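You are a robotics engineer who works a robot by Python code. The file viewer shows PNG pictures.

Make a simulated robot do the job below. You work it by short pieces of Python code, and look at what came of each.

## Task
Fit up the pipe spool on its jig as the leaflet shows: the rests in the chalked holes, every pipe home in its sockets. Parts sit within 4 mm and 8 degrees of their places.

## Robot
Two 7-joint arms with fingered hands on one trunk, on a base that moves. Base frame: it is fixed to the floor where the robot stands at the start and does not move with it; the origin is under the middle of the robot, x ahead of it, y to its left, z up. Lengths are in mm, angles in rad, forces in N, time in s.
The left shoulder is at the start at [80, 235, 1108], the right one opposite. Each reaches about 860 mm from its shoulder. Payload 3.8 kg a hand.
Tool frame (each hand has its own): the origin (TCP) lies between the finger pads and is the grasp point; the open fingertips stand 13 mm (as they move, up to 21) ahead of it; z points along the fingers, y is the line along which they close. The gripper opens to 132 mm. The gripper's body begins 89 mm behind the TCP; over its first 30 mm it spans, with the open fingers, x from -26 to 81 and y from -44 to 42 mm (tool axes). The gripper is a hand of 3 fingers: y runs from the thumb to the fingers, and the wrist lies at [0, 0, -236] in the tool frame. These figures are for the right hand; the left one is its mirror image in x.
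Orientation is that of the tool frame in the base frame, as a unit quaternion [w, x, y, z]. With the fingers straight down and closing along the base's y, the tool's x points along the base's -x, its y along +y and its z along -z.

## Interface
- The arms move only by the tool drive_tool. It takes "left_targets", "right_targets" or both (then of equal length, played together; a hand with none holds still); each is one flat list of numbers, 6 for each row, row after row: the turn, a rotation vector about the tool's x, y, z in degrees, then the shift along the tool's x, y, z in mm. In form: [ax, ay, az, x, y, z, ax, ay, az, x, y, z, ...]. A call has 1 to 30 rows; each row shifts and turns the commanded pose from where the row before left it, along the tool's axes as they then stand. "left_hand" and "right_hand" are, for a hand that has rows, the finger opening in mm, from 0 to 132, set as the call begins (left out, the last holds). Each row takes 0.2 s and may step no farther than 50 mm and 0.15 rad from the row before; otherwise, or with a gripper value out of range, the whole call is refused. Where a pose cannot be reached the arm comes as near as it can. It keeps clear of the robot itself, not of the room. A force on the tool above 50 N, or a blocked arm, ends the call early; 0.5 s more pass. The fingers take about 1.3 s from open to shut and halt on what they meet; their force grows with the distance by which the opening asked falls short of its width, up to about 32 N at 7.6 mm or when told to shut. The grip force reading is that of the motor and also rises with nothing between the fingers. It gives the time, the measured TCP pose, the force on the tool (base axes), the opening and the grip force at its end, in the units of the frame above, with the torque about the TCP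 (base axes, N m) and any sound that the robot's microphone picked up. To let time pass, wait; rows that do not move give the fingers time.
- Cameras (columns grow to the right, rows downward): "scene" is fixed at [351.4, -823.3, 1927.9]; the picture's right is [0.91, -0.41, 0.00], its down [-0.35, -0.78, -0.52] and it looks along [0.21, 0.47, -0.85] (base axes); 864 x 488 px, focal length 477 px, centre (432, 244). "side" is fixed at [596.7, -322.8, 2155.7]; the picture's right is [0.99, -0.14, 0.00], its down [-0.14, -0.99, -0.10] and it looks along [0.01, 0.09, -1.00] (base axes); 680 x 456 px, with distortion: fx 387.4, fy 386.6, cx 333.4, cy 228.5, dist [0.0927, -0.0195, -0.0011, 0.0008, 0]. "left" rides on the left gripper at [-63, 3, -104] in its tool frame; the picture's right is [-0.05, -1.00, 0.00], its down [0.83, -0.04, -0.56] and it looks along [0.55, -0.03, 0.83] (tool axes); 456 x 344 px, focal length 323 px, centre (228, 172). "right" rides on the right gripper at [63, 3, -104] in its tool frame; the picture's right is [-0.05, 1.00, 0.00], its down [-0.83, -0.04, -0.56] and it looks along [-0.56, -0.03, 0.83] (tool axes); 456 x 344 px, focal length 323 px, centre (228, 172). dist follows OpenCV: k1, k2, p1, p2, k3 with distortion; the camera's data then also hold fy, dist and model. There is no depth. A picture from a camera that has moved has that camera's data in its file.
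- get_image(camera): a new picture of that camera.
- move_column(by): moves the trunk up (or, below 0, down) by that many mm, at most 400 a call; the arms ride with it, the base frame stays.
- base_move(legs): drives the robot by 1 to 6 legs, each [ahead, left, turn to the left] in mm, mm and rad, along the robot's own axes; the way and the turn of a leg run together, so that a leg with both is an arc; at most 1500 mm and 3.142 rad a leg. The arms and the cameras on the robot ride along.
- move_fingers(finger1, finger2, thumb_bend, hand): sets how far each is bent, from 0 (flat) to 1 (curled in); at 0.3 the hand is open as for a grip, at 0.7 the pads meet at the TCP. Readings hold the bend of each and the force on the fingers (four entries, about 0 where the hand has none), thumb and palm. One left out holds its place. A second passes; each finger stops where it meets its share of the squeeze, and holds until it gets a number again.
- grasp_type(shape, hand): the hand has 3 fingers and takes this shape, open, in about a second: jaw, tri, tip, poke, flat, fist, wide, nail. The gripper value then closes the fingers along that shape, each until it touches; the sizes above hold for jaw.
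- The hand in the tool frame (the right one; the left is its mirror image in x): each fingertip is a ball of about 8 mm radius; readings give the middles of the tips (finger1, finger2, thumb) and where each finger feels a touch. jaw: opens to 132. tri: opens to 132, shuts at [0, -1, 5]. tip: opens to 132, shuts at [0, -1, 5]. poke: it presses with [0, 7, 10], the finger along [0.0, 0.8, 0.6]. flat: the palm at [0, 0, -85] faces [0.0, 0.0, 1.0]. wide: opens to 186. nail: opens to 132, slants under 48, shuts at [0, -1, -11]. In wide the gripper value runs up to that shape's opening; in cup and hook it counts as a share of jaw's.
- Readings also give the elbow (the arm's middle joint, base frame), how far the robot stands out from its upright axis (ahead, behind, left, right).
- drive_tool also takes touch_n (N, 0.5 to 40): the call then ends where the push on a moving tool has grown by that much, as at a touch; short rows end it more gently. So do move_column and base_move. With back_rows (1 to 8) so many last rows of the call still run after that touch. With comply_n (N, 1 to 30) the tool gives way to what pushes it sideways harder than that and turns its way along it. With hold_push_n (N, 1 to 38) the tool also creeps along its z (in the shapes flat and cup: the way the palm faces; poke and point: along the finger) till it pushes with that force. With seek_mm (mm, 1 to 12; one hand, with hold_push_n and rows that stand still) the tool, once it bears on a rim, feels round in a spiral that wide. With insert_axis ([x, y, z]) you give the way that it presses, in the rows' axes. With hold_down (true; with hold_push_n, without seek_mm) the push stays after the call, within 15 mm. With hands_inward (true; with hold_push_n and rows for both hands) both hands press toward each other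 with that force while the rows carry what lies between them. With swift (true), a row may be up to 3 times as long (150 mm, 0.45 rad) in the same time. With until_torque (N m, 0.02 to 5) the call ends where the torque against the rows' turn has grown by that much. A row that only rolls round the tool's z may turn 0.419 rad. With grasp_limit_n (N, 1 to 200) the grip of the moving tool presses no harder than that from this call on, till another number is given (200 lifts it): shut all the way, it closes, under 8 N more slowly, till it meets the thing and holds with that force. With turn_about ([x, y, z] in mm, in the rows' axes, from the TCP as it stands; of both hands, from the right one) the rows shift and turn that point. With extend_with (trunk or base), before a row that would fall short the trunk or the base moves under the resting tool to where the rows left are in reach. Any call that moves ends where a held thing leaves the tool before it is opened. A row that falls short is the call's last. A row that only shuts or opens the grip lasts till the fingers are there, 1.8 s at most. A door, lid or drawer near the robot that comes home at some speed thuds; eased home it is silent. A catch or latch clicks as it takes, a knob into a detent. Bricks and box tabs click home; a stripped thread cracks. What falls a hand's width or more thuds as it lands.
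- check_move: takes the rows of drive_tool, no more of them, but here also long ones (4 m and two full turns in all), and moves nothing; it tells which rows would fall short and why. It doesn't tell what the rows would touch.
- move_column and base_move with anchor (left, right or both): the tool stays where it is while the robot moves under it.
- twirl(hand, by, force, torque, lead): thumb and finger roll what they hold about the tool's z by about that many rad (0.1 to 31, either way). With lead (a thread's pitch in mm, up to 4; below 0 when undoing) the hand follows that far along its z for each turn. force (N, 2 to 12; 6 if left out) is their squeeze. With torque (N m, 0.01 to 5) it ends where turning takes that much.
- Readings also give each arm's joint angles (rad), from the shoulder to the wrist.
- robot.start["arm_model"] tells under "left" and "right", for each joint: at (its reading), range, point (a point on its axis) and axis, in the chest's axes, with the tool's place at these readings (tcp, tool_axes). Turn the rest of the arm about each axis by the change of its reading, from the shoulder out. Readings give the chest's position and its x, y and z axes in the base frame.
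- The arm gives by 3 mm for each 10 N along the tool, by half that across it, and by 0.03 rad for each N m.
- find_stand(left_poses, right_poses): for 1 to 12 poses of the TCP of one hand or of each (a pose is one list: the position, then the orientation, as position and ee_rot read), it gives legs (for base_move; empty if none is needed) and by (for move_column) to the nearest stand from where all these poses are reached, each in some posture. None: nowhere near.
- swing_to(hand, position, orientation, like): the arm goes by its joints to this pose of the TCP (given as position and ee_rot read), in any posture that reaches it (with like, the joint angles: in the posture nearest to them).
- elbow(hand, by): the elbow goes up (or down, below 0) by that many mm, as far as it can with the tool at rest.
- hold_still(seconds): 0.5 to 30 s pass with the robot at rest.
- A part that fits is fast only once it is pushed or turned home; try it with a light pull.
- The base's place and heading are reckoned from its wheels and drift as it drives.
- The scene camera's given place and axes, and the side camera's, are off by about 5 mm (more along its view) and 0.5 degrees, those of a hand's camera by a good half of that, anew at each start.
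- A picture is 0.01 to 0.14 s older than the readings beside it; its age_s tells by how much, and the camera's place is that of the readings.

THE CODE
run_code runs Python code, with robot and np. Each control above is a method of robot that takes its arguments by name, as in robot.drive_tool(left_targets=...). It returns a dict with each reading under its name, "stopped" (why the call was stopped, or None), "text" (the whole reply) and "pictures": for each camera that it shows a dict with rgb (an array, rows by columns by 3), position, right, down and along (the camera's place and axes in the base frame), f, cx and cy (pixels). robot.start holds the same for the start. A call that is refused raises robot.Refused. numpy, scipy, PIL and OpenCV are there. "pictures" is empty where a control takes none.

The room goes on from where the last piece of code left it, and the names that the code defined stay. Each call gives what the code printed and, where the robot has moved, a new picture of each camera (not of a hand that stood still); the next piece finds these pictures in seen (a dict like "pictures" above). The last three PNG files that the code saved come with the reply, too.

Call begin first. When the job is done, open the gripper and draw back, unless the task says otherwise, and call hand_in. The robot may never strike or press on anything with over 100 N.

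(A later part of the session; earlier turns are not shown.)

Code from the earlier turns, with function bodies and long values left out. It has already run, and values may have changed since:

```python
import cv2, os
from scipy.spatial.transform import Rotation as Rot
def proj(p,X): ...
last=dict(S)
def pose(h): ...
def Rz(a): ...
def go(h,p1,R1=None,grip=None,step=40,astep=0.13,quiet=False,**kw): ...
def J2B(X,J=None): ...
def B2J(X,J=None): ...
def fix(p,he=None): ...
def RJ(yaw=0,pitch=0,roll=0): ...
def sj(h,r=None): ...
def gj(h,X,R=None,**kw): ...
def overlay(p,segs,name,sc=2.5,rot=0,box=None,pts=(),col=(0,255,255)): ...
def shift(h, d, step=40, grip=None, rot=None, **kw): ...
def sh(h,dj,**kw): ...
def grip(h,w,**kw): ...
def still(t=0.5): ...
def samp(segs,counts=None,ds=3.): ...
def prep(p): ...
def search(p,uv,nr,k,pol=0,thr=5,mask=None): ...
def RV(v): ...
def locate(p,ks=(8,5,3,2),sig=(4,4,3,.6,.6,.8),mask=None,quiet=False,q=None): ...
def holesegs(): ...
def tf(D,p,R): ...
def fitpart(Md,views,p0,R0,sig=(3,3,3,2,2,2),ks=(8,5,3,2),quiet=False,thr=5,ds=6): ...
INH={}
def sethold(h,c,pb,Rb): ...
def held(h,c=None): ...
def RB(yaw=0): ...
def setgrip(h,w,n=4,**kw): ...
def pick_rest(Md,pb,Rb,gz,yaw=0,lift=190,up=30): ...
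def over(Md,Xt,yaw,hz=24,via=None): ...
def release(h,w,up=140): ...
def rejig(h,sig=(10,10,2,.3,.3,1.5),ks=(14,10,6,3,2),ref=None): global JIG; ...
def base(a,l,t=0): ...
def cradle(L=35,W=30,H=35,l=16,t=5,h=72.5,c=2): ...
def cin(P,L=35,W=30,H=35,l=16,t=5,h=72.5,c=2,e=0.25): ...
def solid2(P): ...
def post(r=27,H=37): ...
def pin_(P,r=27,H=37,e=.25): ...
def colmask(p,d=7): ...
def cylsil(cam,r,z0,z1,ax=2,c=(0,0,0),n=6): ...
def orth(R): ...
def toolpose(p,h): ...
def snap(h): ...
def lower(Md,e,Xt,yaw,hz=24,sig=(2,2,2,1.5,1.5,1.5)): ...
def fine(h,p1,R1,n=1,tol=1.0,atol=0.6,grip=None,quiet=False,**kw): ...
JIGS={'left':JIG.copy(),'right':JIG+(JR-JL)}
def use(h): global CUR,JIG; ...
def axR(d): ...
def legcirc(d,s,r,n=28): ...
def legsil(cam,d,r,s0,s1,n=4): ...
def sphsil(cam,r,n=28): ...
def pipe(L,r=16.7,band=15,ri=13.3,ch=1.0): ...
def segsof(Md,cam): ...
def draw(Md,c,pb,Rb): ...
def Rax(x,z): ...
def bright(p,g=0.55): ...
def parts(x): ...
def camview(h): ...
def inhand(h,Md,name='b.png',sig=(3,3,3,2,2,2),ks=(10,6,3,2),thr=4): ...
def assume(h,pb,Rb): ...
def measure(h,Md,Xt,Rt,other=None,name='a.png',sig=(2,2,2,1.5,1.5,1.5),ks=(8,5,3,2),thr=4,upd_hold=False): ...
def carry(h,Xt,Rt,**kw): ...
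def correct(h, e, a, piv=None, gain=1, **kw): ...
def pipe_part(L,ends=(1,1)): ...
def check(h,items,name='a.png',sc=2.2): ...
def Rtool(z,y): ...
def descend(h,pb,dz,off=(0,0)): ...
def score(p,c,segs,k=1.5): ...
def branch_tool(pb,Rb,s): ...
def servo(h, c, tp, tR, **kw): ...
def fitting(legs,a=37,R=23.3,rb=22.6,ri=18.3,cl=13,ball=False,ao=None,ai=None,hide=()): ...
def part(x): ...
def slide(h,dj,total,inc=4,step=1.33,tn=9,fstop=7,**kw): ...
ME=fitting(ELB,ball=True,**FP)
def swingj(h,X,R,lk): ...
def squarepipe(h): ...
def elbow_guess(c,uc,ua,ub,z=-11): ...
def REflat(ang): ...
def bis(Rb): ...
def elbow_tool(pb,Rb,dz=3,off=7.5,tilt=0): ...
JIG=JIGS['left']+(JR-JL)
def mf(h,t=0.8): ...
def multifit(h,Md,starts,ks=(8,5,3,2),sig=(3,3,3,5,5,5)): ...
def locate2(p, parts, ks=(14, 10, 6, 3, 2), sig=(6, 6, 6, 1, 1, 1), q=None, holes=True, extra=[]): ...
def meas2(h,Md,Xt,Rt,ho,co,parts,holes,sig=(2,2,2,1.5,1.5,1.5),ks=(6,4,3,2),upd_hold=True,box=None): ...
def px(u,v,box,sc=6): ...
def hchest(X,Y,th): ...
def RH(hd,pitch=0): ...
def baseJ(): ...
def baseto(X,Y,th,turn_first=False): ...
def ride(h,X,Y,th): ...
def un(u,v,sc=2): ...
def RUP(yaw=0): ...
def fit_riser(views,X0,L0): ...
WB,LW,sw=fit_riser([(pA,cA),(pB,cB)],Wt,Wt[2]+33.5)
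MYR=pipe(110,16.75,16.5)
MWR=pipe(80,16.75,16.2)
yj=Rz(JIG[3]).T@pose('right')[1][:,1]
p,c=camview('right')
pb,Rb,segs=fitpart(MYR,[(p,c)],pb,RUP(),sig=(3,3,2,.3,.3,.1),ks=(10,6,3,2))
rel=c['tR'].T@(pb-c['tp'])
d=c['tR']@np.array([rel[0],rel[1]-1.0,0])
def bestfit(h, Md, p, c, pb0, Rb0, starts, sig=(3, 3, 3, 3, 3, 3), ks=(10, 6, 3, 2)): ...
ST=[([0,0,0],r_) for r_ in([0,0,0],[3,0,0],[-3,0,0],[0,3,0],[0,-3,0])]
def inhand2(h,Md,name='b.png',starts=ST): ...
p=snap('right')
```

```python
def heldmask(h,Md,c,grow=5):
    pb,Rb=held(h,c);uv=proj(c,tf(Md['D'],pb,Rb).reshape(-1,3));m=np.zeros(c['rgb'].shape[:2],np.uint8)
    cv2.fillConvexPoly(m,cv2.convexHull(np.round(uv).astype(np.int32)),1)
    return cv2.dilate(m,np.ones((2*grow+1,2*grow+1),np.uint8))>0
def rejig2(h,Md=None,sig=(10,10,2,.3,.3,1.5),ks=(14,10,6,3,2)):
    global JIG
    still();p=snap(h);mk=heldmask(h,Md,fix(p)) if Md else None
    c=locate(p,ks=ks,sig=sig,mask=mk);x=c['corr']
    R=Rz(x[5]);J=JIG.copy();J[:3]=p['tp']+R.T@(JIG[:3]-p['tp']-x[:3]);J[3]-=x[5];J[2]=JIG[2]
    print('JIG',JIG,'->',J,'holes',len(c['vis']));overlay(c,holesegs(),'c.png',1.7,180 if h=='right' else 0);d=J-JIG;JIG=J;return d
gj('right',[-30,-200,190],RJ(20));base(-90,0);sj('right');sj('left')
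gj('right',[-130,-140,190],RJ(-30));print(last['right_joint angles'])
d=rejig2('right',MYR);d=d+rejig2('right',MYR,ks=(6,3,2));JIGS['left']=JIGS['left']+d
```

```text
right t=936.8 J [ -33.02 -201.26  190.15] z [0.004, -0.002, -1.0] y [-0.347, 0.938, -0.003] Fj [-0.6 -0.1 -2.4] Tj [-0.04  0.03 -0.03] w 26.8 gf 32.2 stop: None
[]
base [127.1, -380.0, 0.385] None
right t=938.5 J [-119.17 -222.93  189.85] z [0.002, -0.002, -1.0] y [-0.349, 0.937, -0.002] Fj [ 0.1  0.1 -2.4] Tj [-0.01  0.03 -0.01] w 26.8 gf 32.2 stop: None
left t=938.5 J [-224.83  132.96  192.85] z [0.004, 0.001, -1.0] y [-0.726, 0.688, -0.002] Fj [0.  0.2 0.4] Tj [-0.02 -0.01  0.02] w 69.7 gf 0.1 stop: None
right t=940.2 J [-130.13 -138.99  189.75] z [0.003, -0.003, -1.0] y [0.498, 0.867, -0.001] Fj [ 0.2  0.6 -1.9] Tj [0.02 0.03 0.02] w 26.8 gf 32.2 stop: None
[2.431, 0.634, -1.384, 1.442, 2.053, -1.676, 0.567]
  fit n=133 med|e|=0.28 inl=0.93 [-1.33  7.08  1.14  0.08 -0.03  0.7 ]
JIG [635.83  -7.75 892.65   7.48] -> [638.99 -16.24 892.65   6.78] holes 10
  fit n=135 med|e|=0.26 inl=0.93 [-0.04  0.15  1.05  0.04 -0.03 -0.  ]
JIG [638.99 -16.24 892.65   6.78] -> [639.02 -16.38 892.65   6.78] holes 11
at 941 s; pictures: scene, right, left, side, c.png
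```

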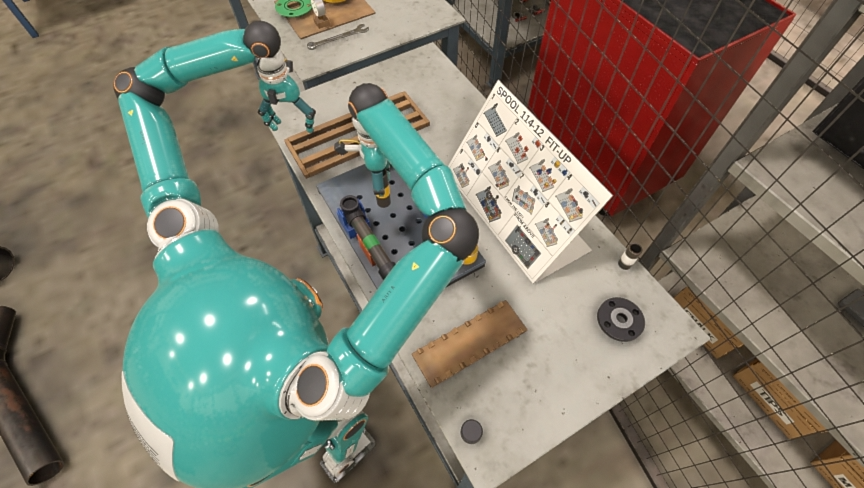

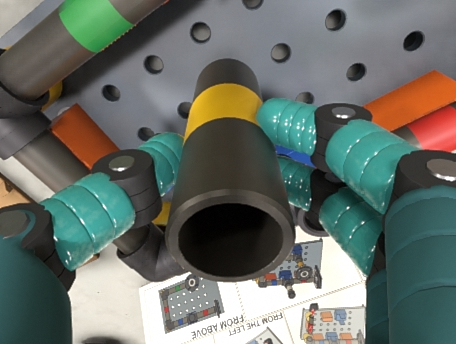

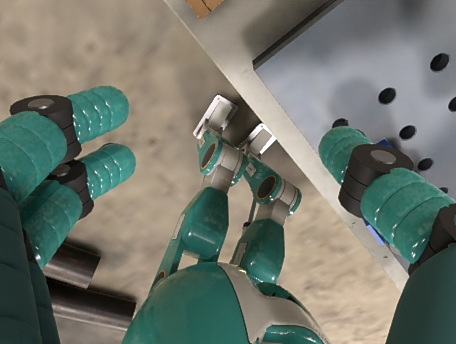

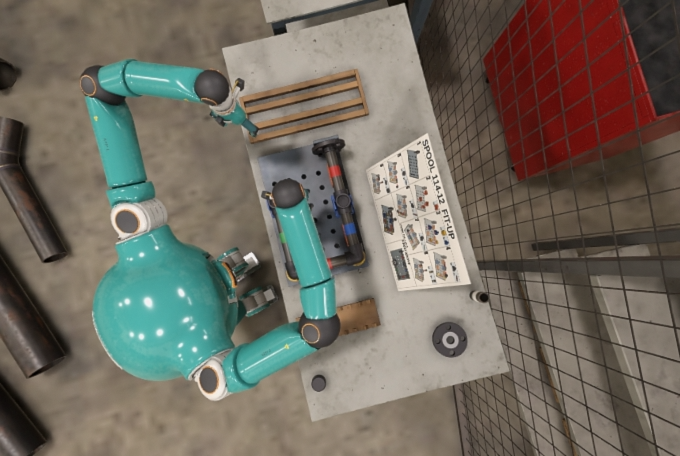

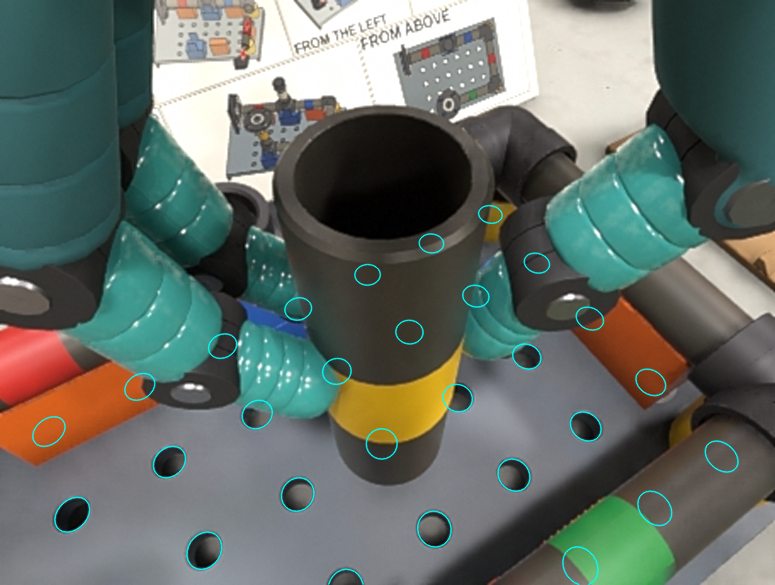

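```python
Jold=JIG-d;WB=B2J(J2B(WB,Jold));FB=B2J(J2B([222,-645,-10],Jold));print(WB,FB)
def upright_tool(h,Xc,yaw):
    # tool pose that stands the held riser upright with its middle at Xc
    R=RJ(yaw);ax=R@INH[h][1][:,0];rv=np.cross(ax,[0,0,1.]);R=Rot.from_rotvec(rv).as_matrix()@R
    return J2B(Xc)-R@INH[h][0],R
def mriser(h,Md,sock,name='a.png'):
    still();p=snap(h);mk=heldmask(h,Md,fix(p),3);c=locate(p,mask=mk,quiet=True)
    pb,Rb,segs=bestfit(h,Md,p,c,*held(h,c),ST[:1],sig=(2,2,2,1.5,1.5,1.5),ks=(6,4,3,2));sethold(h,c,pb,Rb)
    ax=Rz(JIG[3]).T@Rb[:,0];foot=B2J(pb)-ax*Md['L']/2;lean=np.degrees(np.cross([0,0,1.],ax))
    Ms,Xs,Rs,k=sock;p2=dict(p);p2['mask']=heldmask(h,Md,c,2)|colmask(p)
    ps,Rs2,s2=fitpart(Ms,[(p2,c)],J2B(Xs),Rs,sig=(1.5,1.5,.3,.5,.5,.5),ks=(5,3,2,2),thr=3,quiet=True)
    mouth=B2J(ps+Rs2[:,k]*36.3)
    print('  foot',foot,'lean',lean,'mouth',mouth,'holes',len(c['vis']))
    overlay(bright(c,.7),list(segs[0])+list(s2[0])+holesegs(),name,2.5,180 if h=='right' else 0);return foot,lean,mouth,pb,c
inhand2('right',MYR)
tp,tR=upright_tool('right',[-200,-75,172],-30);go('right',tp,tR,quiet=True,step=25);sj('right');print(last['right_joint angles'])
SOCK=(ME,[-199.8,-75,62],Rax([0,0,1],[0,-1,0]),0)
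foot,lean,mouth,pb,c=mriser('right',MYR,SOCK)
```

```text
[ 342.46 -521.51  -30.3 ] [ 227.69 -633.3   -10.  ]
  best support 0.69
  in hand [ 0.31  1.06 15.34] [[-0.014, 0.982, -0.188], [0.013, -0.188, -0.982], [-1.0, -0.016, -0.01]]
[[12.0, 19.5, 4.3], [-12.3, 20.8, 4.9], [0.1, -20.0, 3.3]] [15.7, 17.5, 0.1, 0.0, 29.5, 0.0]
right t=942.9 J [-202.21  -75.97  186.55] z [0.017, 0.007, -1.0] y [0.508, 0.861, 0.015] Fj [-0.6 -0.1 -2.1] Tj [-0.02  0.03  0.03] w 26.8 gf 32.4 stop: None
[2.532, 0.459, -1.393, 1.405, 2.103, -1.614, 0.735]
  best support 0.64
  in hand [ 0.4  1.1 15.3] [[-0.016, 0.982, -0.188], [0.011, -0.188, -0.982], [-1.0, -0.018, -0.008]]
  foot [-202.26  -75.93  116.73] lean [ 0.4   0.42 -0.  ] mouth [-199.73  -75.1    98.31] holes 6
at 943 s; pictures: scene, right, side, b.png, a.png
```

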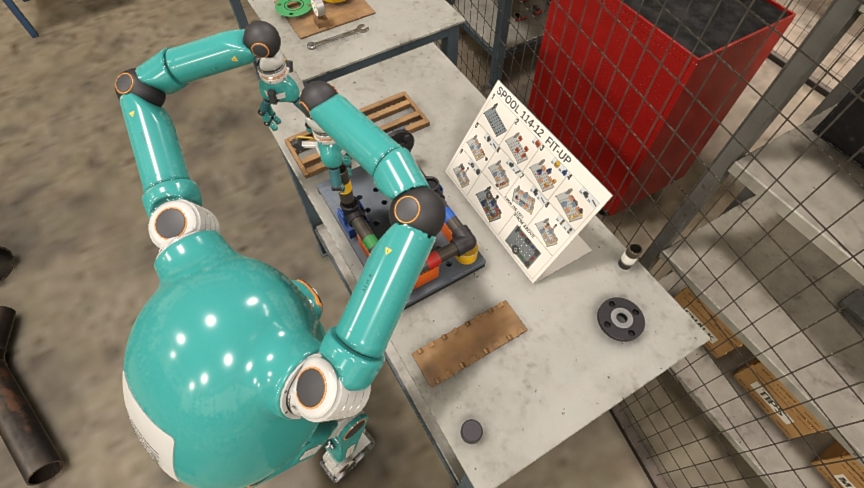

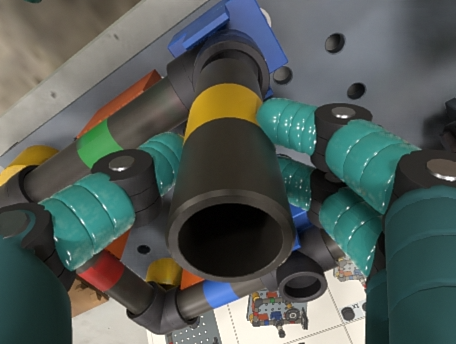

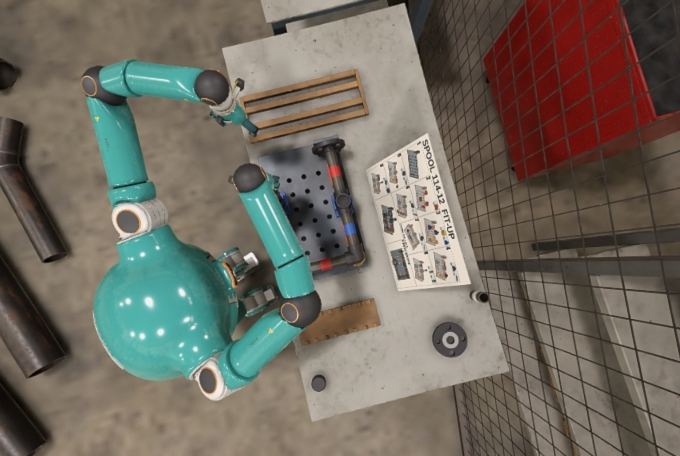

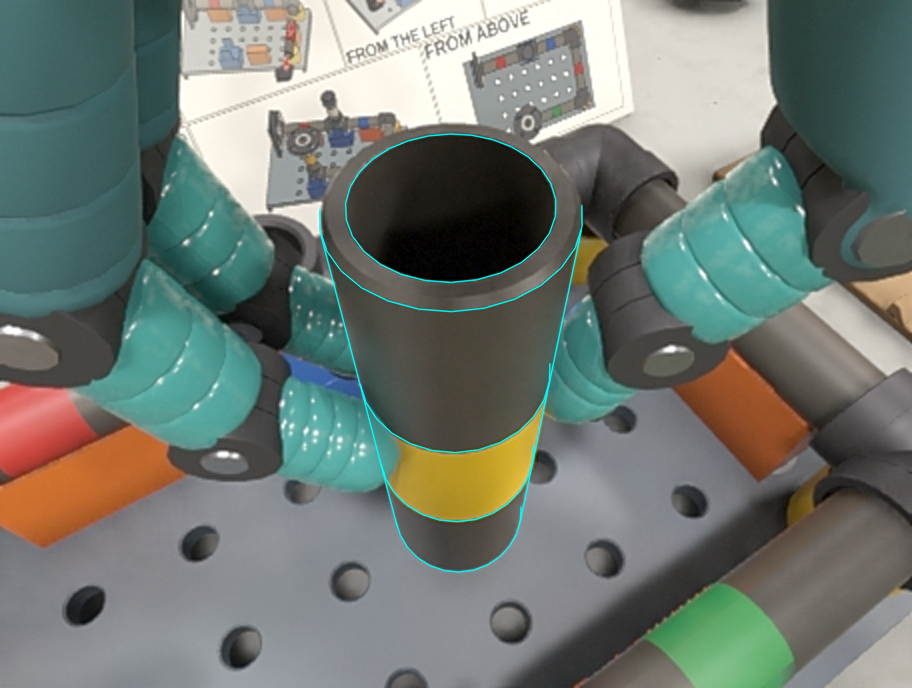

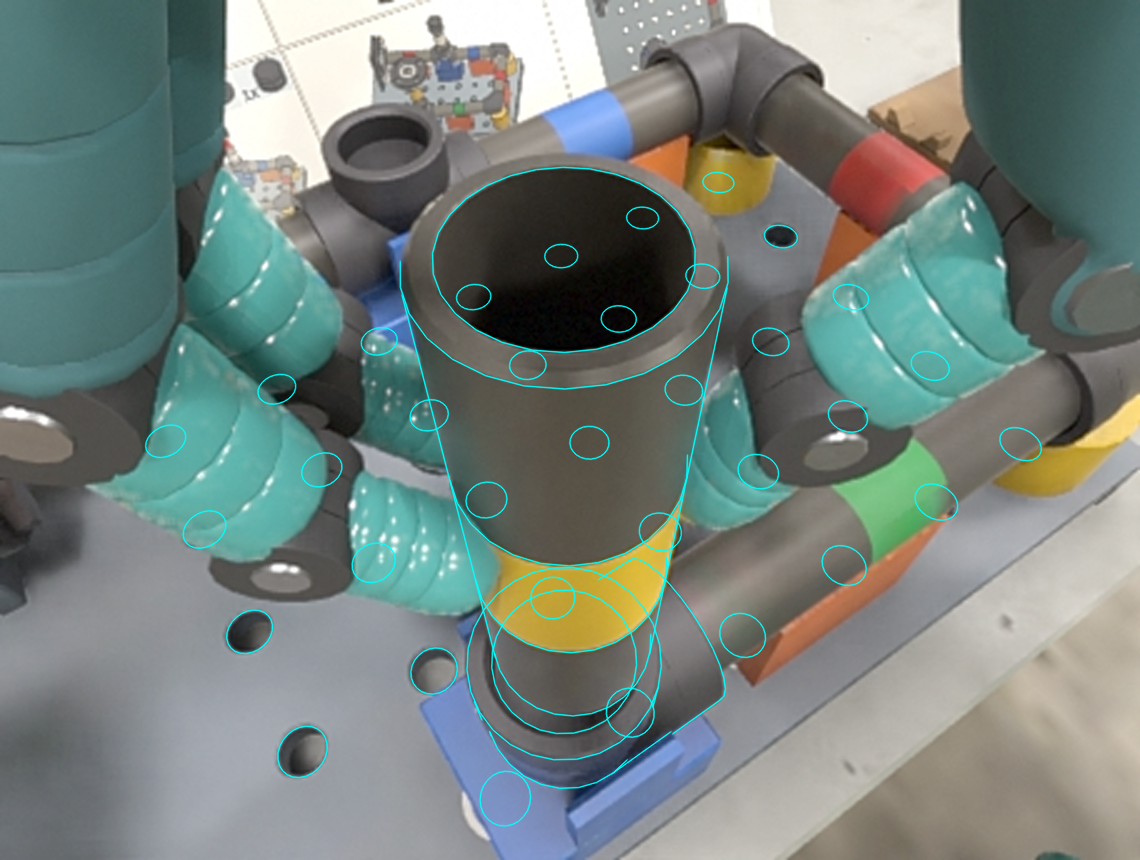

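```python
correct('right',(foot-mouth)*[1,1,0],lean*0.8,piv=J2B(foot))
sh('right',[0,0,-15],step=4,touch_n=3)
foot,lean,mouth,pb,c=mriser('right',MYR,SOCK);print(mf('right'))
```

```text
right t=943.8 J [-198.3   -75.32  188.25] z [0.02, 0.004, -1.0] y [0.508, 0.861, 0.013] Fj [ 0.7 -0.1 -3.6] Tj [-0.02  0.    0.01] w 26.8 gf 32.6 stop: None
right t=945.1 J [-198.85  -75.66  172.45] z [0.022, 0.003, -1.0] y [0.506, 0.862, 0.014] Fj [ 0.2 -0.2 -1.9] Tj [-0.03  0.    0.  ] w 26.8 gf 31.7 stop: None
  best support 0.68
  in hand [ 0.36  1.08 15.4 ] [[-0.017, 0.982, -0.188], [0.011, -0.188, -0.982], [-1.0, -0.018, -0.007]]
  foot [-199.84  -75.4   102.14] lean [ 0.17 -0.    0.  ] mouth [-199.57  -74.91   98.33] holes 6
[-0.14  0.05 -2.16]
at 946 s; pictures: scene, right, side, a.png
```

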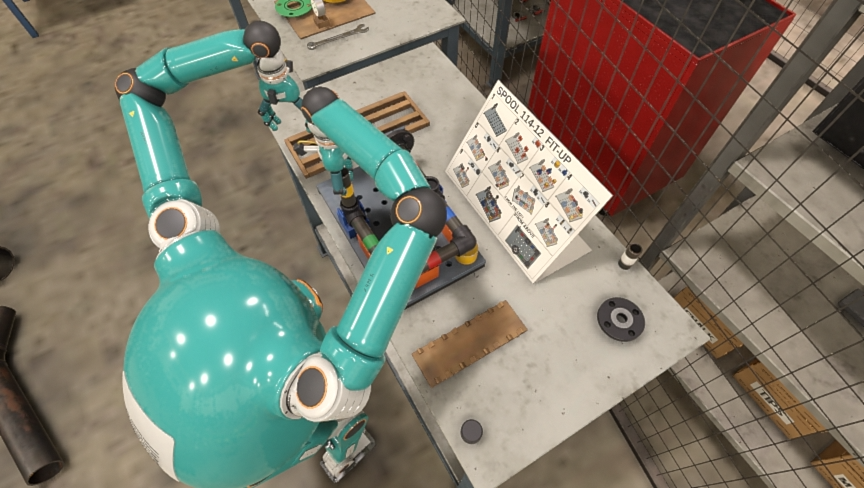

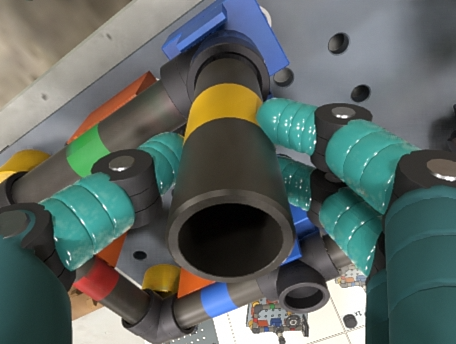

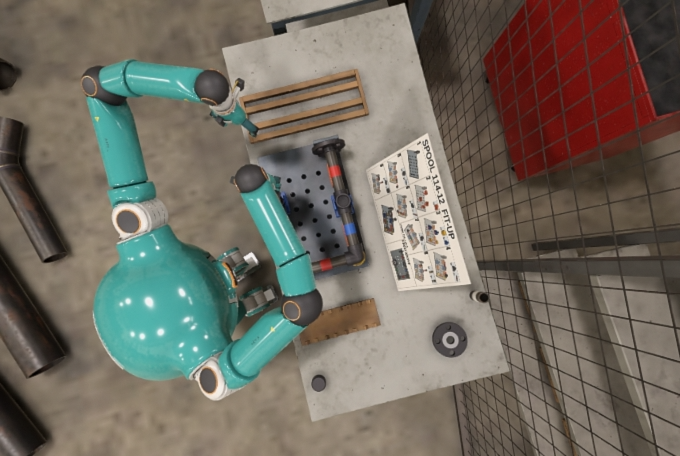

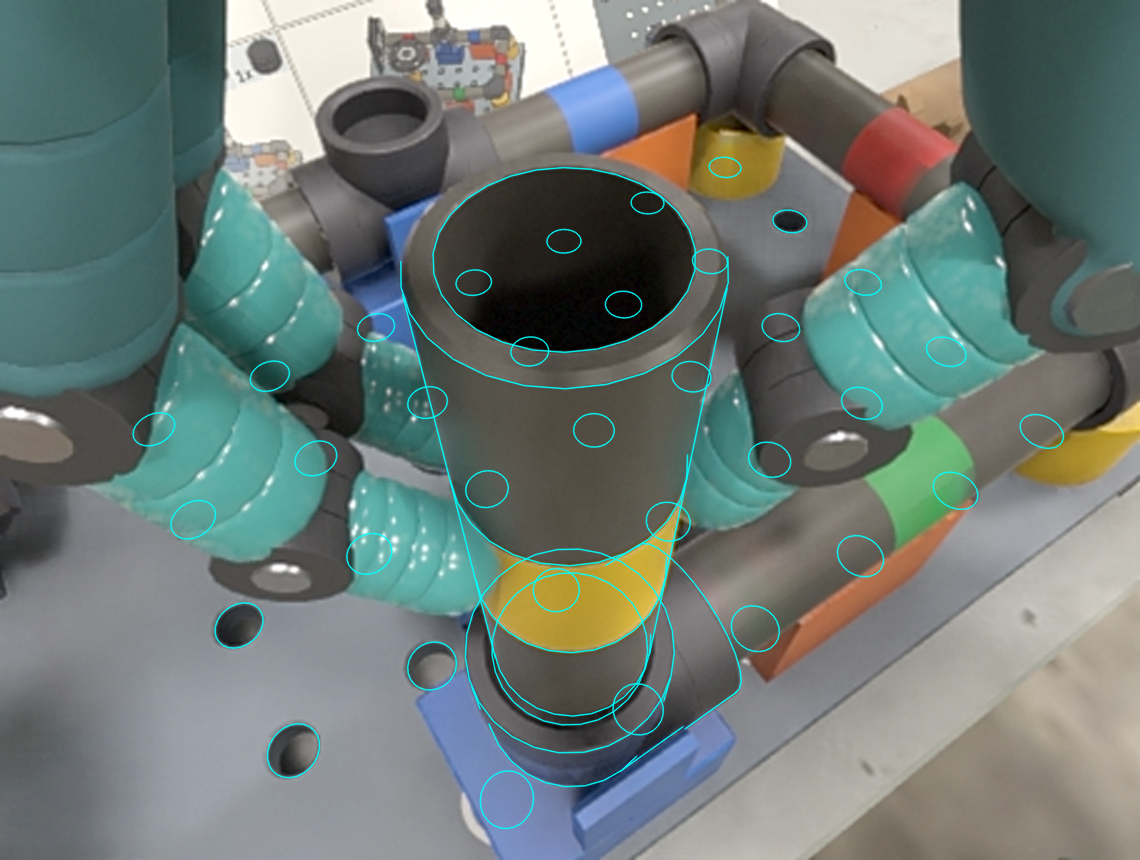

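```python
sh('right',[0.25,0.45,0])
def seat(h,total,inc=3,f0=None,fz=2.0):
    f0=mf(h) if f0 is None else f0;done=0
    while done<total-1e-6:
        s_=min(inc,total-done);r=sh(h,[0,0,-s_],step=1,touch_n=3,ok=True);done+=s_;f=mf(h,0.5)-f0;print('    ',done,f)
        if f[2]>fz or np.hypot(f[0],f[1])>2:break
    return done
f0=mf('right');seat('right',15,3,f0)
foot,lean,mouth,pb,c=mriser('right',MYR,SOCK)
```

```text
right t=946.9 J [-197.69  -74.39  171.65] z [0.022, 0.003, -1.0] y [0.506, 0.862, 0.014] Fj [-1.2  1.1 -2.1] Tj [-0.02  0.02  0.  ] w 26.8 gf 32.0 stop: None
right t=948.8 J [-197.02  -73.86  169.45] z [0.022, 0.003, -1.0] y [0.506, 0.862, 0.014] Fj [-0.1  0.  -1.9] Tj [0.   0.01 0.  ] w 26.9 gf 31.9 stop: None
     3 [-0.3  -0.35 -0.21]
right t=950.2 J [-197.76  -73.27  166.15] z [0.022, 0.001, -1.0] y [0.509, 0.861, 0.012] Fj [ 0.5  0.9 -2.3] Tj [ 0.    0.02 -0.01] w 27.2 gf 31.9 stop: None
     6 [-0.05 -0.2  -0.3 ]
right t=951.6 J [-198.1   -74.44  163.55] z [0.021, 0.001, -1.0] y [0.508, 0.861, 0.012] Fj [ 0.8  0.5 -3. ] Tj [-0.04  0.02 -0.01] w 27.2 gf 32.1 stop: None
     9 [ 0.03 -0.04  0.03]
right t=953.2 J [-197.85  -74.07  159.25] z [0.021, 0.001, -1.0] y [0.506, 0.862, 0.012] Fj [-0.8 -1.  -2. ] Tj [0.   0.03 0.  ] w 27.2 gf 31.3 stop: None
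     12 [-0.4   0.08  0.09]
right t=954.8 J [-196.89  -72.77  157.25] z [0.021, 0.001, -1.0] y [0.506, 0.862, 0.012] Fj [-0.7  0.2 -3.3] Tj [0.   0.03 0.01] w 27.2 gf 31.5 stop: None
     15 [-0.54 -0.1  -0.18]
  best support 0.62
  in hand [ 0.44  0.94 15.28] [[-0.011, 0.982, -0.188], [0.009, -0.188, -0.982], [-1.0, -0.013, -0.007]]
  foot [-198.92  -74.55   86.78] lean [ 0.06 -0.23  0.  ] mouth [-199.43  -75.01   98.31] holes 6
at 956 s; pictures: scene, right, side, a.png
```

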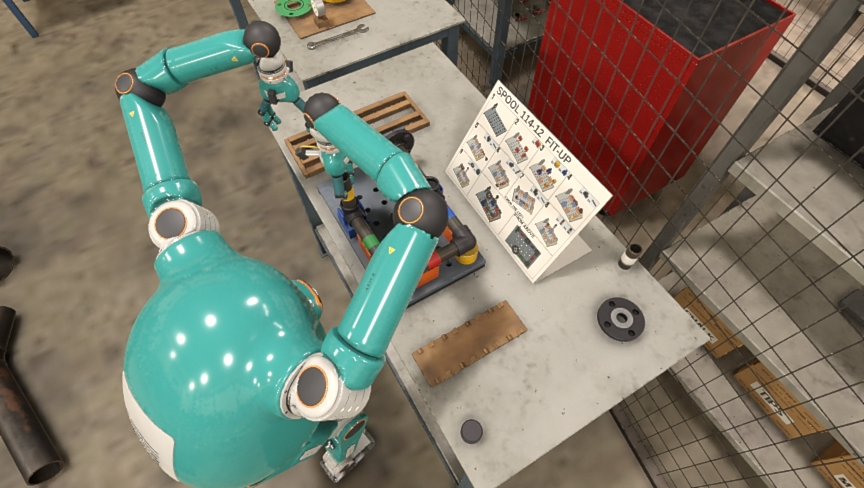

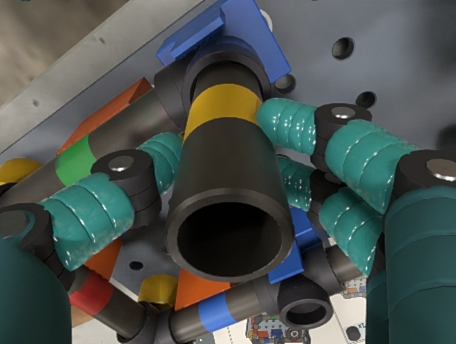

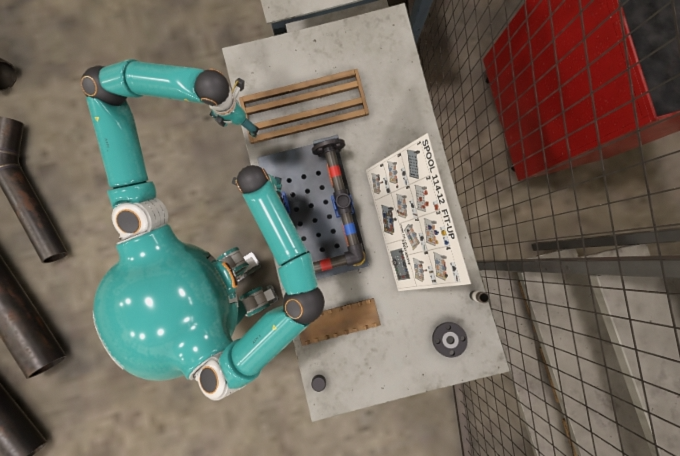

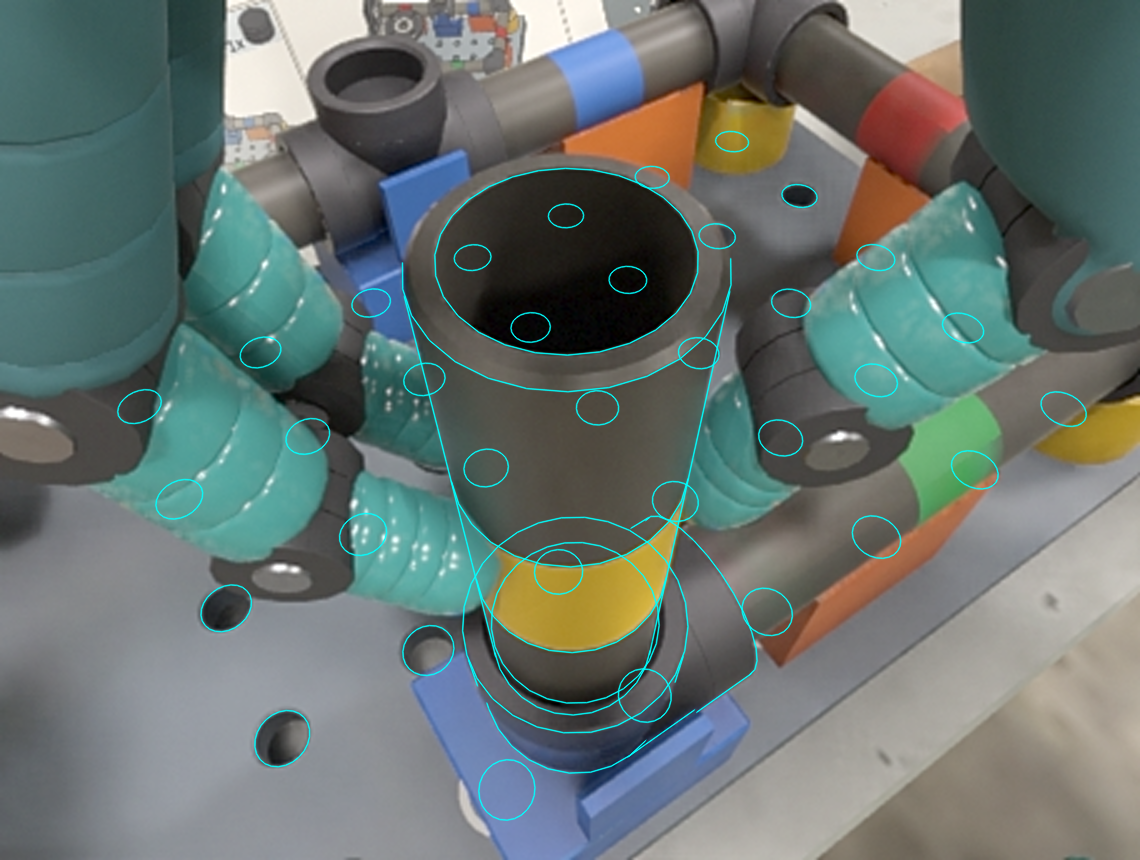

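```python
sh('right',[-0.6,-0.4,0]);seat('right',5,0.8,f0,fz=3)
MYRp=dict(MYR);MYRp['D']=MYR['D'][MYR['D'].mean(1)[:,0]>-45];MYRp['sil']=lambda cam:legsil(cam,(1,0,0),16.75,-38,54,14)
foot,lean,mouth,pb,c=mriser('right',MYRp,SOCK)
```

```text
right t=956.1 J [-196.89  -72.77  157.15] z [0.021, 0.001, -1.0] y [0.506, 0.862, 0.012] Fj [-0.1 -0.4 -2.6] Tj [0.05 0.06 0.02] w 27.2 gf 32.1 stop: None
right t=956.8 J [-198.16  -74.13  156.75] z [0.02, 0.004, -1.0] y [0.506, 0.862, 0.013] Fj [-0.2  0.4 -2.5] Tj [-0.01  0.04  0.  ] w 27.2 gf 32.0 stop: None
     0.8 [-0.63 -0.01 -0.26]
right t=957.8 J [-198.9   -73.54  156.95] z [0.02, 0.004, -1.0] y [0.506, 0.862, 0.013] Fj [-0.2  0.  -2.2] Tj [-0.01 -0.01  0.03] w 27.2 gf 31.7 stop: None
     1.6 [-0.28  0.09 -0.63]
right t=959.0 J [-198.08  -73.43  155.25] z [0.02, 0.004, -1.0] y [0.506, 0.862, 0.013] Fj [-0.1 -0.1 -1.7] Tj [0.01 0.04 0.  ] w 27.2 gf 32.1 stop: None
     2.4000000000000004 [-0.32  0.03  0.64]
right t=959.9 J [-197.97  -73.35  155.15] z [0.02, 0.004, -1.0] y [0.506, 0.862, 0.013] Fj [ 0.9  0.1 -0.7] Tj [-0.04  0.01  0.02] w 27.2 gf 32.2 stop: None
     3.2 [0.61 0.23 1.58]
right t=961.0 J [-197.86  -73.26  154.85] z [0.02, 0.004, -1.0] y [0.506, 0.862, 0.013] Fj [ 0.6 -0.5  2.2] Tj [-0.03  0.04  0.02] w 27.3 gf 31.9 stop: None
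     4.0 [0.35 0.32 4.61]
  best support 0.62
  in hand [ 0.48  0.96 14.91] [[-0.012, 0.982, -0.188], [0.01, -0.188, -0.982], [-1.0, -0.014, -0.008]]
  foot [-199.23  -75.13   84.8 ] lean [ 0.05 -0.06  0.  ] mouth [-199.95  -74.17   98.29] holes 6
at 962 s; pictures: scene, side, a.png
```

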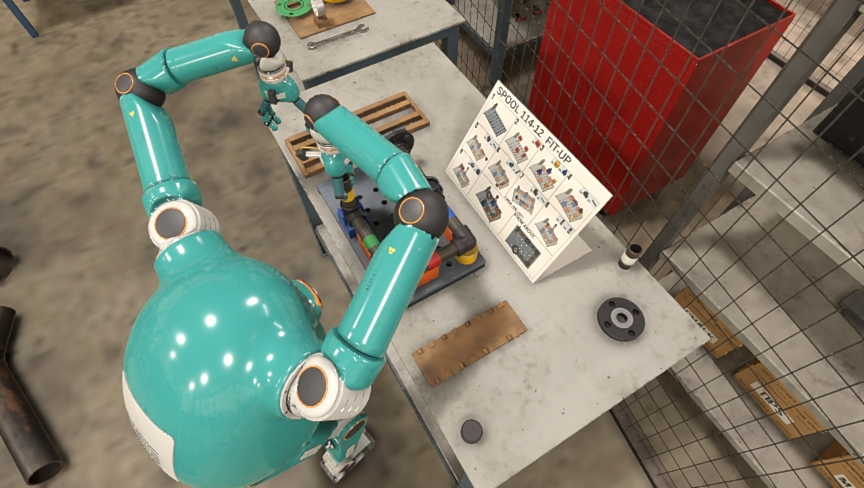

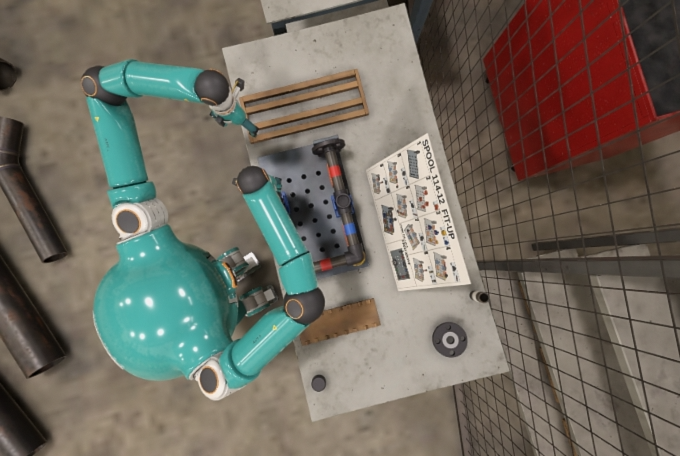

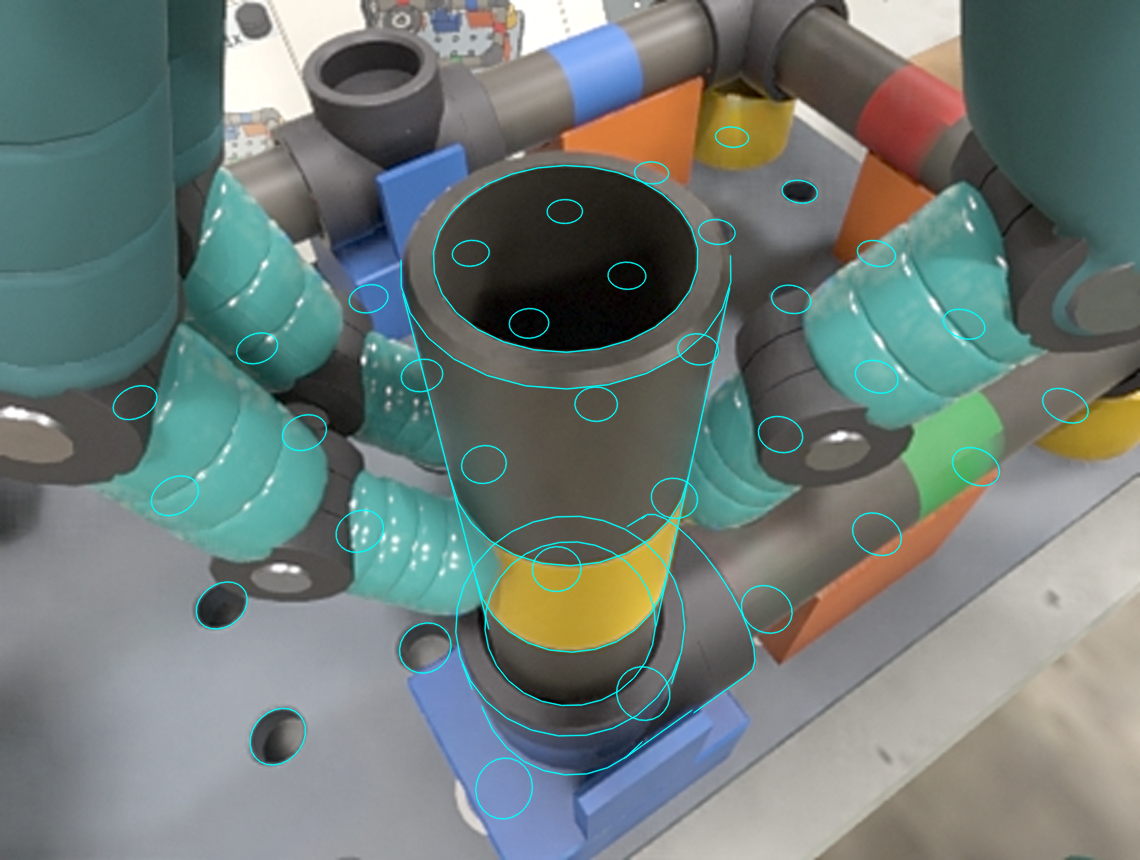

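```python
sh('right',[0,0,0.5]);setgrip('right',56,n=6);still(1.5)
def criser(h,Md,X,name='a.png',extra=[]):
    still();p=snap(h);c=locate(p,quiet=True,mask=projmask(fix(p),Md,J2B(X),RUP()))
    pb,Rb,segs=bestfit(h,Md,p,c,J2B(X),RUP(),[([0,0,0],r_) for r_ in([0,0,0],[2,0,0],[-2,0,0],[0,2,0],[0,-2,0])],sig=(2,2,1,2,2,2),ks=(8,5,3,2))
    ax=Rz(JIG[3]).T@Rb[:,0];m=B2J(pb);print('  middle',m,'top',m+ax*Md['L']/2,'foot',m-ax*Md['L']/2,'lean',np.degrees(np.cross([0,0,1.],ax)),'holes',len(c['vis']))
    overlay(bright(c,.7),list(segs[0])+holesegs(),name,2.2,180 if h=='right' else 0);return pb,Rb
def projmask(c,Md,pb,Rb,grow=6):
    uv=proj(c,tf(Md['D'],pb,Rb).reshape(-1,3));m=np.zeros(c['rgb'].shape[:2],np.uint8)
    cv2.fillConvexPoly(m,cv2.convexHull(np.round(uv).astype(np.int32)),1)
    return cv2.dilate(m,np.ones((2*grow+1,2*grow+1),np.uint8))>0
pb,Rb=criser('right',MYRp,[-200,-75,139.5])
```

```text
right t=962.4 J [-197.88  -73.46  154.95] z [0.022, 0.003, -1.0] y [0.505, 0.863, 0.014] Fj [0.6 0.9 0.9] Tj [-0.   -0.02 -0.01] w 27.3 gf 32.4 stop: None
right t=964.6 J [-198.2   -73.62  154.15] z [0.023, 0.005, -1.0] y [0.506, 0.862, 0.016] Fj [-1.   0.4 -0.2] Tj [-0.01 -0.01  0.01] w 56.2 gf 0.0 stop: None
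  best support 0.84
  middle [-198.63  -74.8   139.34] top [-198.27  -74.81  194.34] foot [-198.99  -74.79   84.34] lean [ 0.01  0.38 -0.  ] holes 7
at 967 s; pictures: scene, right, side, a.png
```

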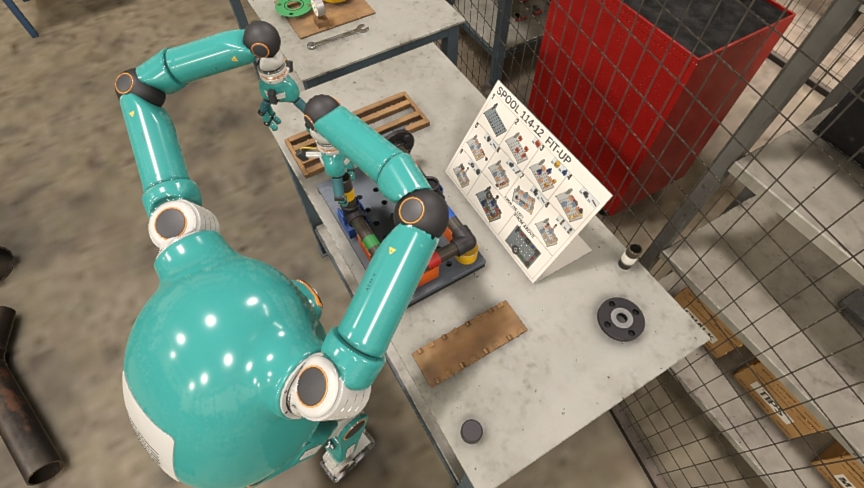

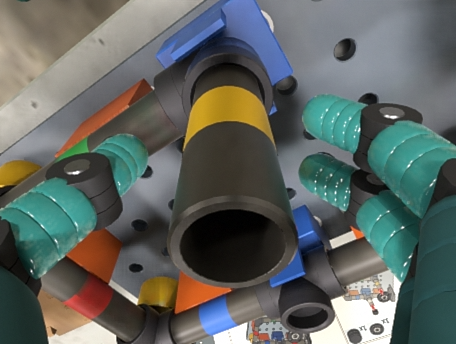

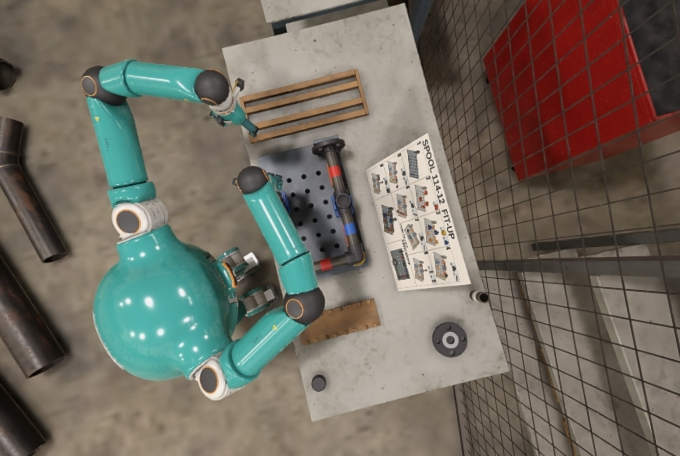

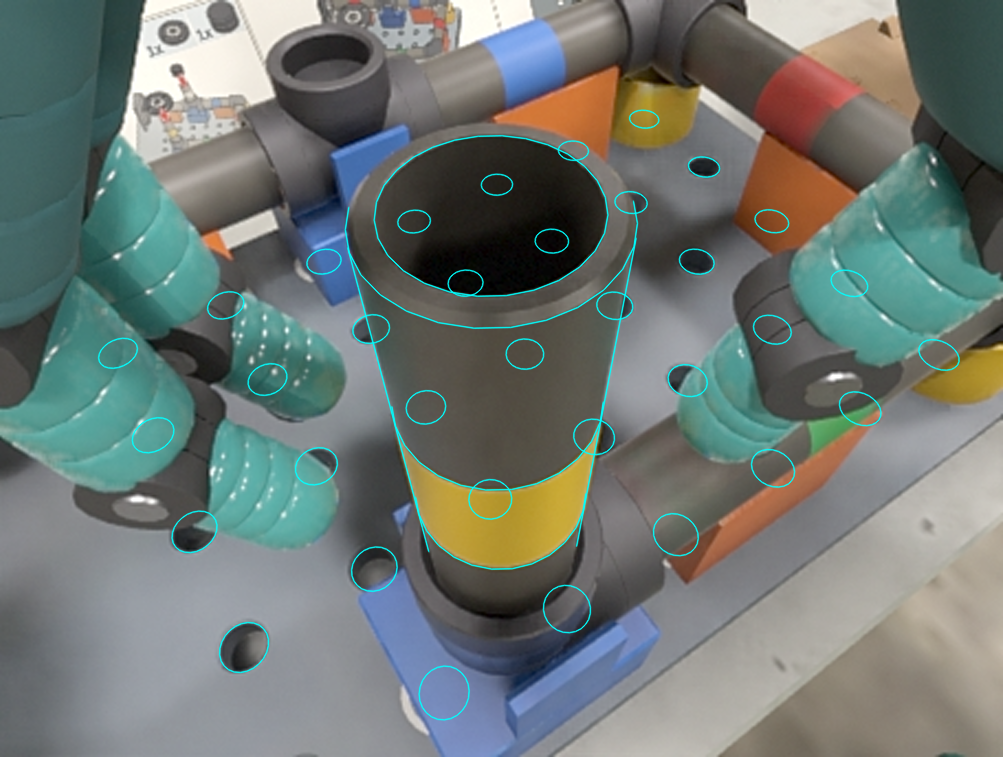

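```python
setgrip('right',80,n=3);sh('right',[0,0,76],step=10,touch_n=4);print(last['right_joint angles'])
still(3);pb,Rb=criser('right',MYRp,[-200,-75,139.5])
gj('right',[-80,-200,215],RJ(-10));gj('right',[0,-420,180],RJ(0));gj('right',[60,-600,150],RJ(-20),grip=52);print(last['right_joint angles'])
print(baseJ(),[ride(h,-445,-365,t) for h in('left','right') for t in(baseJ()[2],33)])
```

```text
right t=967.8 J [-198.3   -73.61  154.05] z [0.023, 0.005, -1.0] y [0.506, 0.862, 0.016] Fj [ 0.2  1.  -0.5] Tj [-0.01 -0.01  0.  ] w 78.6 gf 0.1 stop: None
right t=971.2 J [-197.94  -73.15  230.75] z [0.023, 0.005, -1.0] y [0.506, 0.862, 0.016] Fj [-0.3  0.1 -0.3] Tj [-0.01  0.    0.02] w 78.6 gf 0.1 stop: None
[2.583, 0.442, -1.356, 1.288, 2.129, -1.71, 0.684]
  best support 0.86
  middle [-199.29  -75.73  138.99] top [-198.81  -75.99  193.99] foot [-199.77  -75.48   84.  ] lean [ 0.27  0.5  -0.  ] holes 15
right t=976.2 J [ -79.89 -200.79  214.65] z [-0.003, -0.006, -1.0] y [0.17, 0.986, -0.006] Fj [-0.9  0.2 -0.2] Tj [-0.02  0.02 -0.03] w 78.6 gf 0.0 stop: None
right t=977.8 J [   0.74 -419.44  179.25] z [-0.001, 0.008, -1.0] y [0.006, 1.0, 0.008] Fj [-1.1 -0.3 -0.3] Tj [-0.01 -0.02 -0.02] w 78.6 gf 0.0 stop: None
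right t=979.3 J [  59.42 -600.04  152.75] z [0.002, -0.0, -1.0] y [0.336, 0.942, 0.0] Fj [ 0.   0.4 -0.4] Tj [-0.02 -0.02  0.05] w 52.3 gf 0.0 stop: None
[2.07, 1.611, -1.384, 1.407, 1.826, -1.789, -0.681]
(np.float64(-551.4837181363372), np.float64(-300.5815386890751), np.float64(15.275343941803175)) [array([-123.,   76.,  192.]), array([-273.,  153.,  192.]), array([ 166., -664.,  153.]), array([ 228., -464.,  153.])]
at 979 s; pictures: scene, right, side, a.png
```

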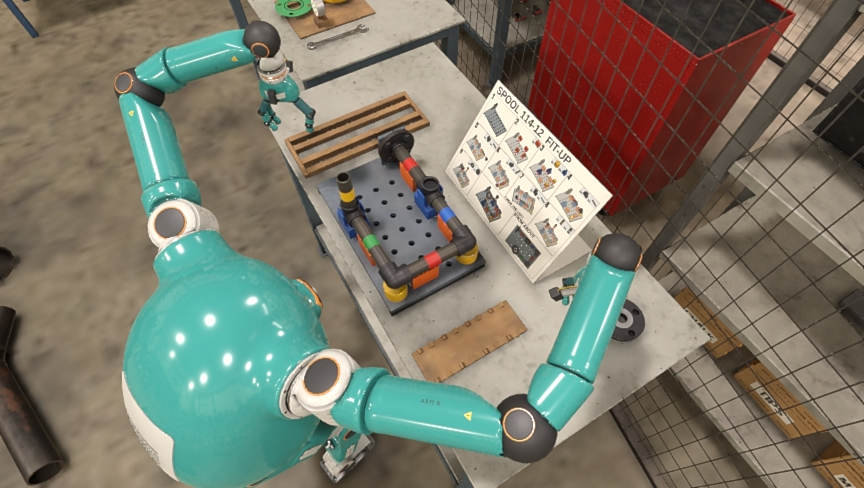

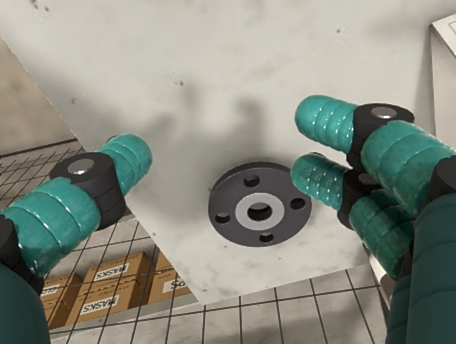

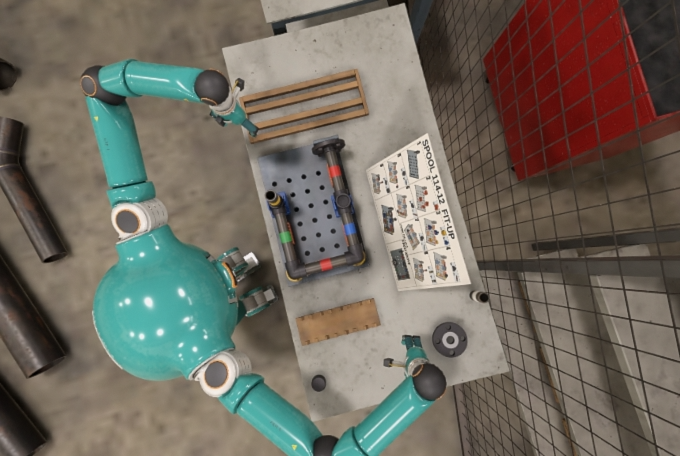

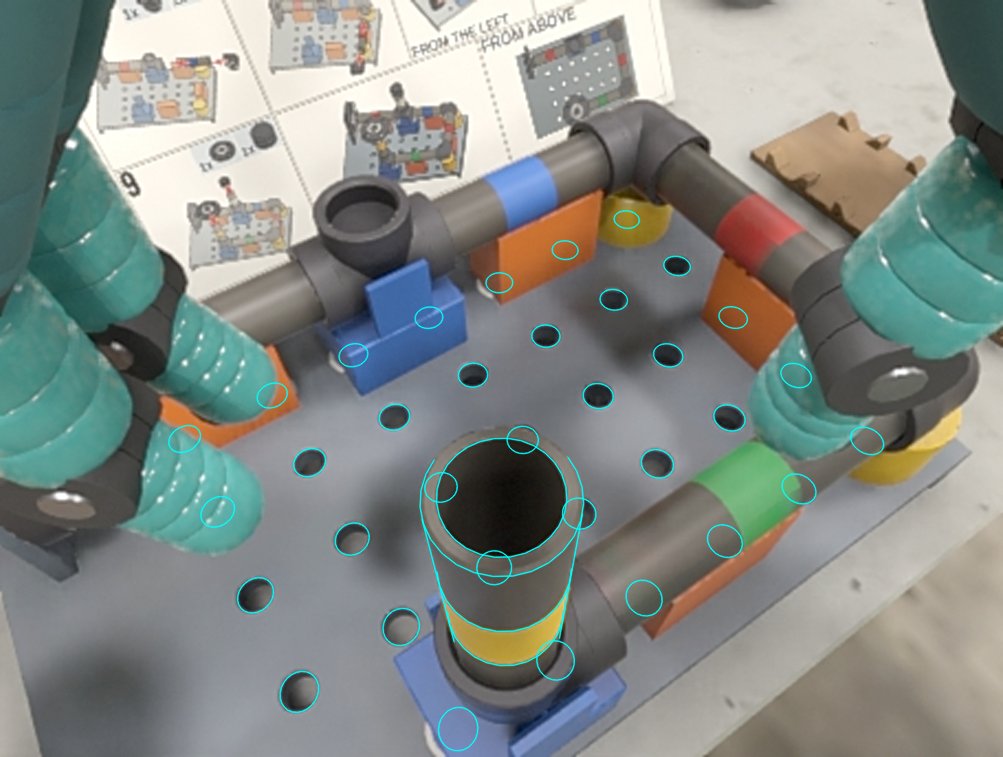

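```python
gj('right',[72,-700,140],RJ(-20));print(last['right_joint angles'])
print([ride(h,-447,-365,t) for h in('left','right') for t in(baseJ()[2],33)])
baseto(-447,-365,33);sj('right');sj('left');print(last['right_joint angles'],last['stands out'])
still();pA=snap('right');cA=fix(pA)
overlay(cA,list(draw(MWR,cA,J2B(WB+[0,0,38]),RUP())),'a.png',2,180);
```

```text
right t=980.5 J [  71.63 -698.87  139.55] z [0.002, -0.0, -1.0] y [0.342, 0.94, 0.0] Fj [ 0.5 -0.1  0.2] Tj [ 0.01  0.01 -0.01] w 51.8 gf 0.0 stop: None
[1.981, 1.679, -1.374, 1.194, 1.777, -1.778, -0.974]
[array([-125.,   76.,  193.]), array([-275.,  153.,  193.]), array([ 176., -763.,  140.]), array([ 268., -555.,  140.])]
[]
base [238.2, -426.1, 0.687] None
baseJ [-446.4 -359.5   32.6]
right t=983.2 J [ 269.31 -560.05  139.85] z [0.002, -0.0, -1.0] y [0.044, 0.999, -0.0] Fj [-0.5 -0.4  0.2] Tj [ 0.03 -0.03  0.01] w 51.8 gf 0.1 stop: None
left t=983.2 J [-269.79  151.71  192.25] z [0.004, 0.0, -1.0] y [-0.902, 0.432, -0.004] Fj [ 0.4 -0.3  1. ] Tj [-0.02 -0.01 -0.01] w 69.7 gf 0.1 stop: None
[1.983, 1.679, -1.374, 1.196, 1.775, -1.778, -0.97] [552.0, 280.0, 585.0, 618.0]
at 984 s; pictures: scene, right, left, side, a.png
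```

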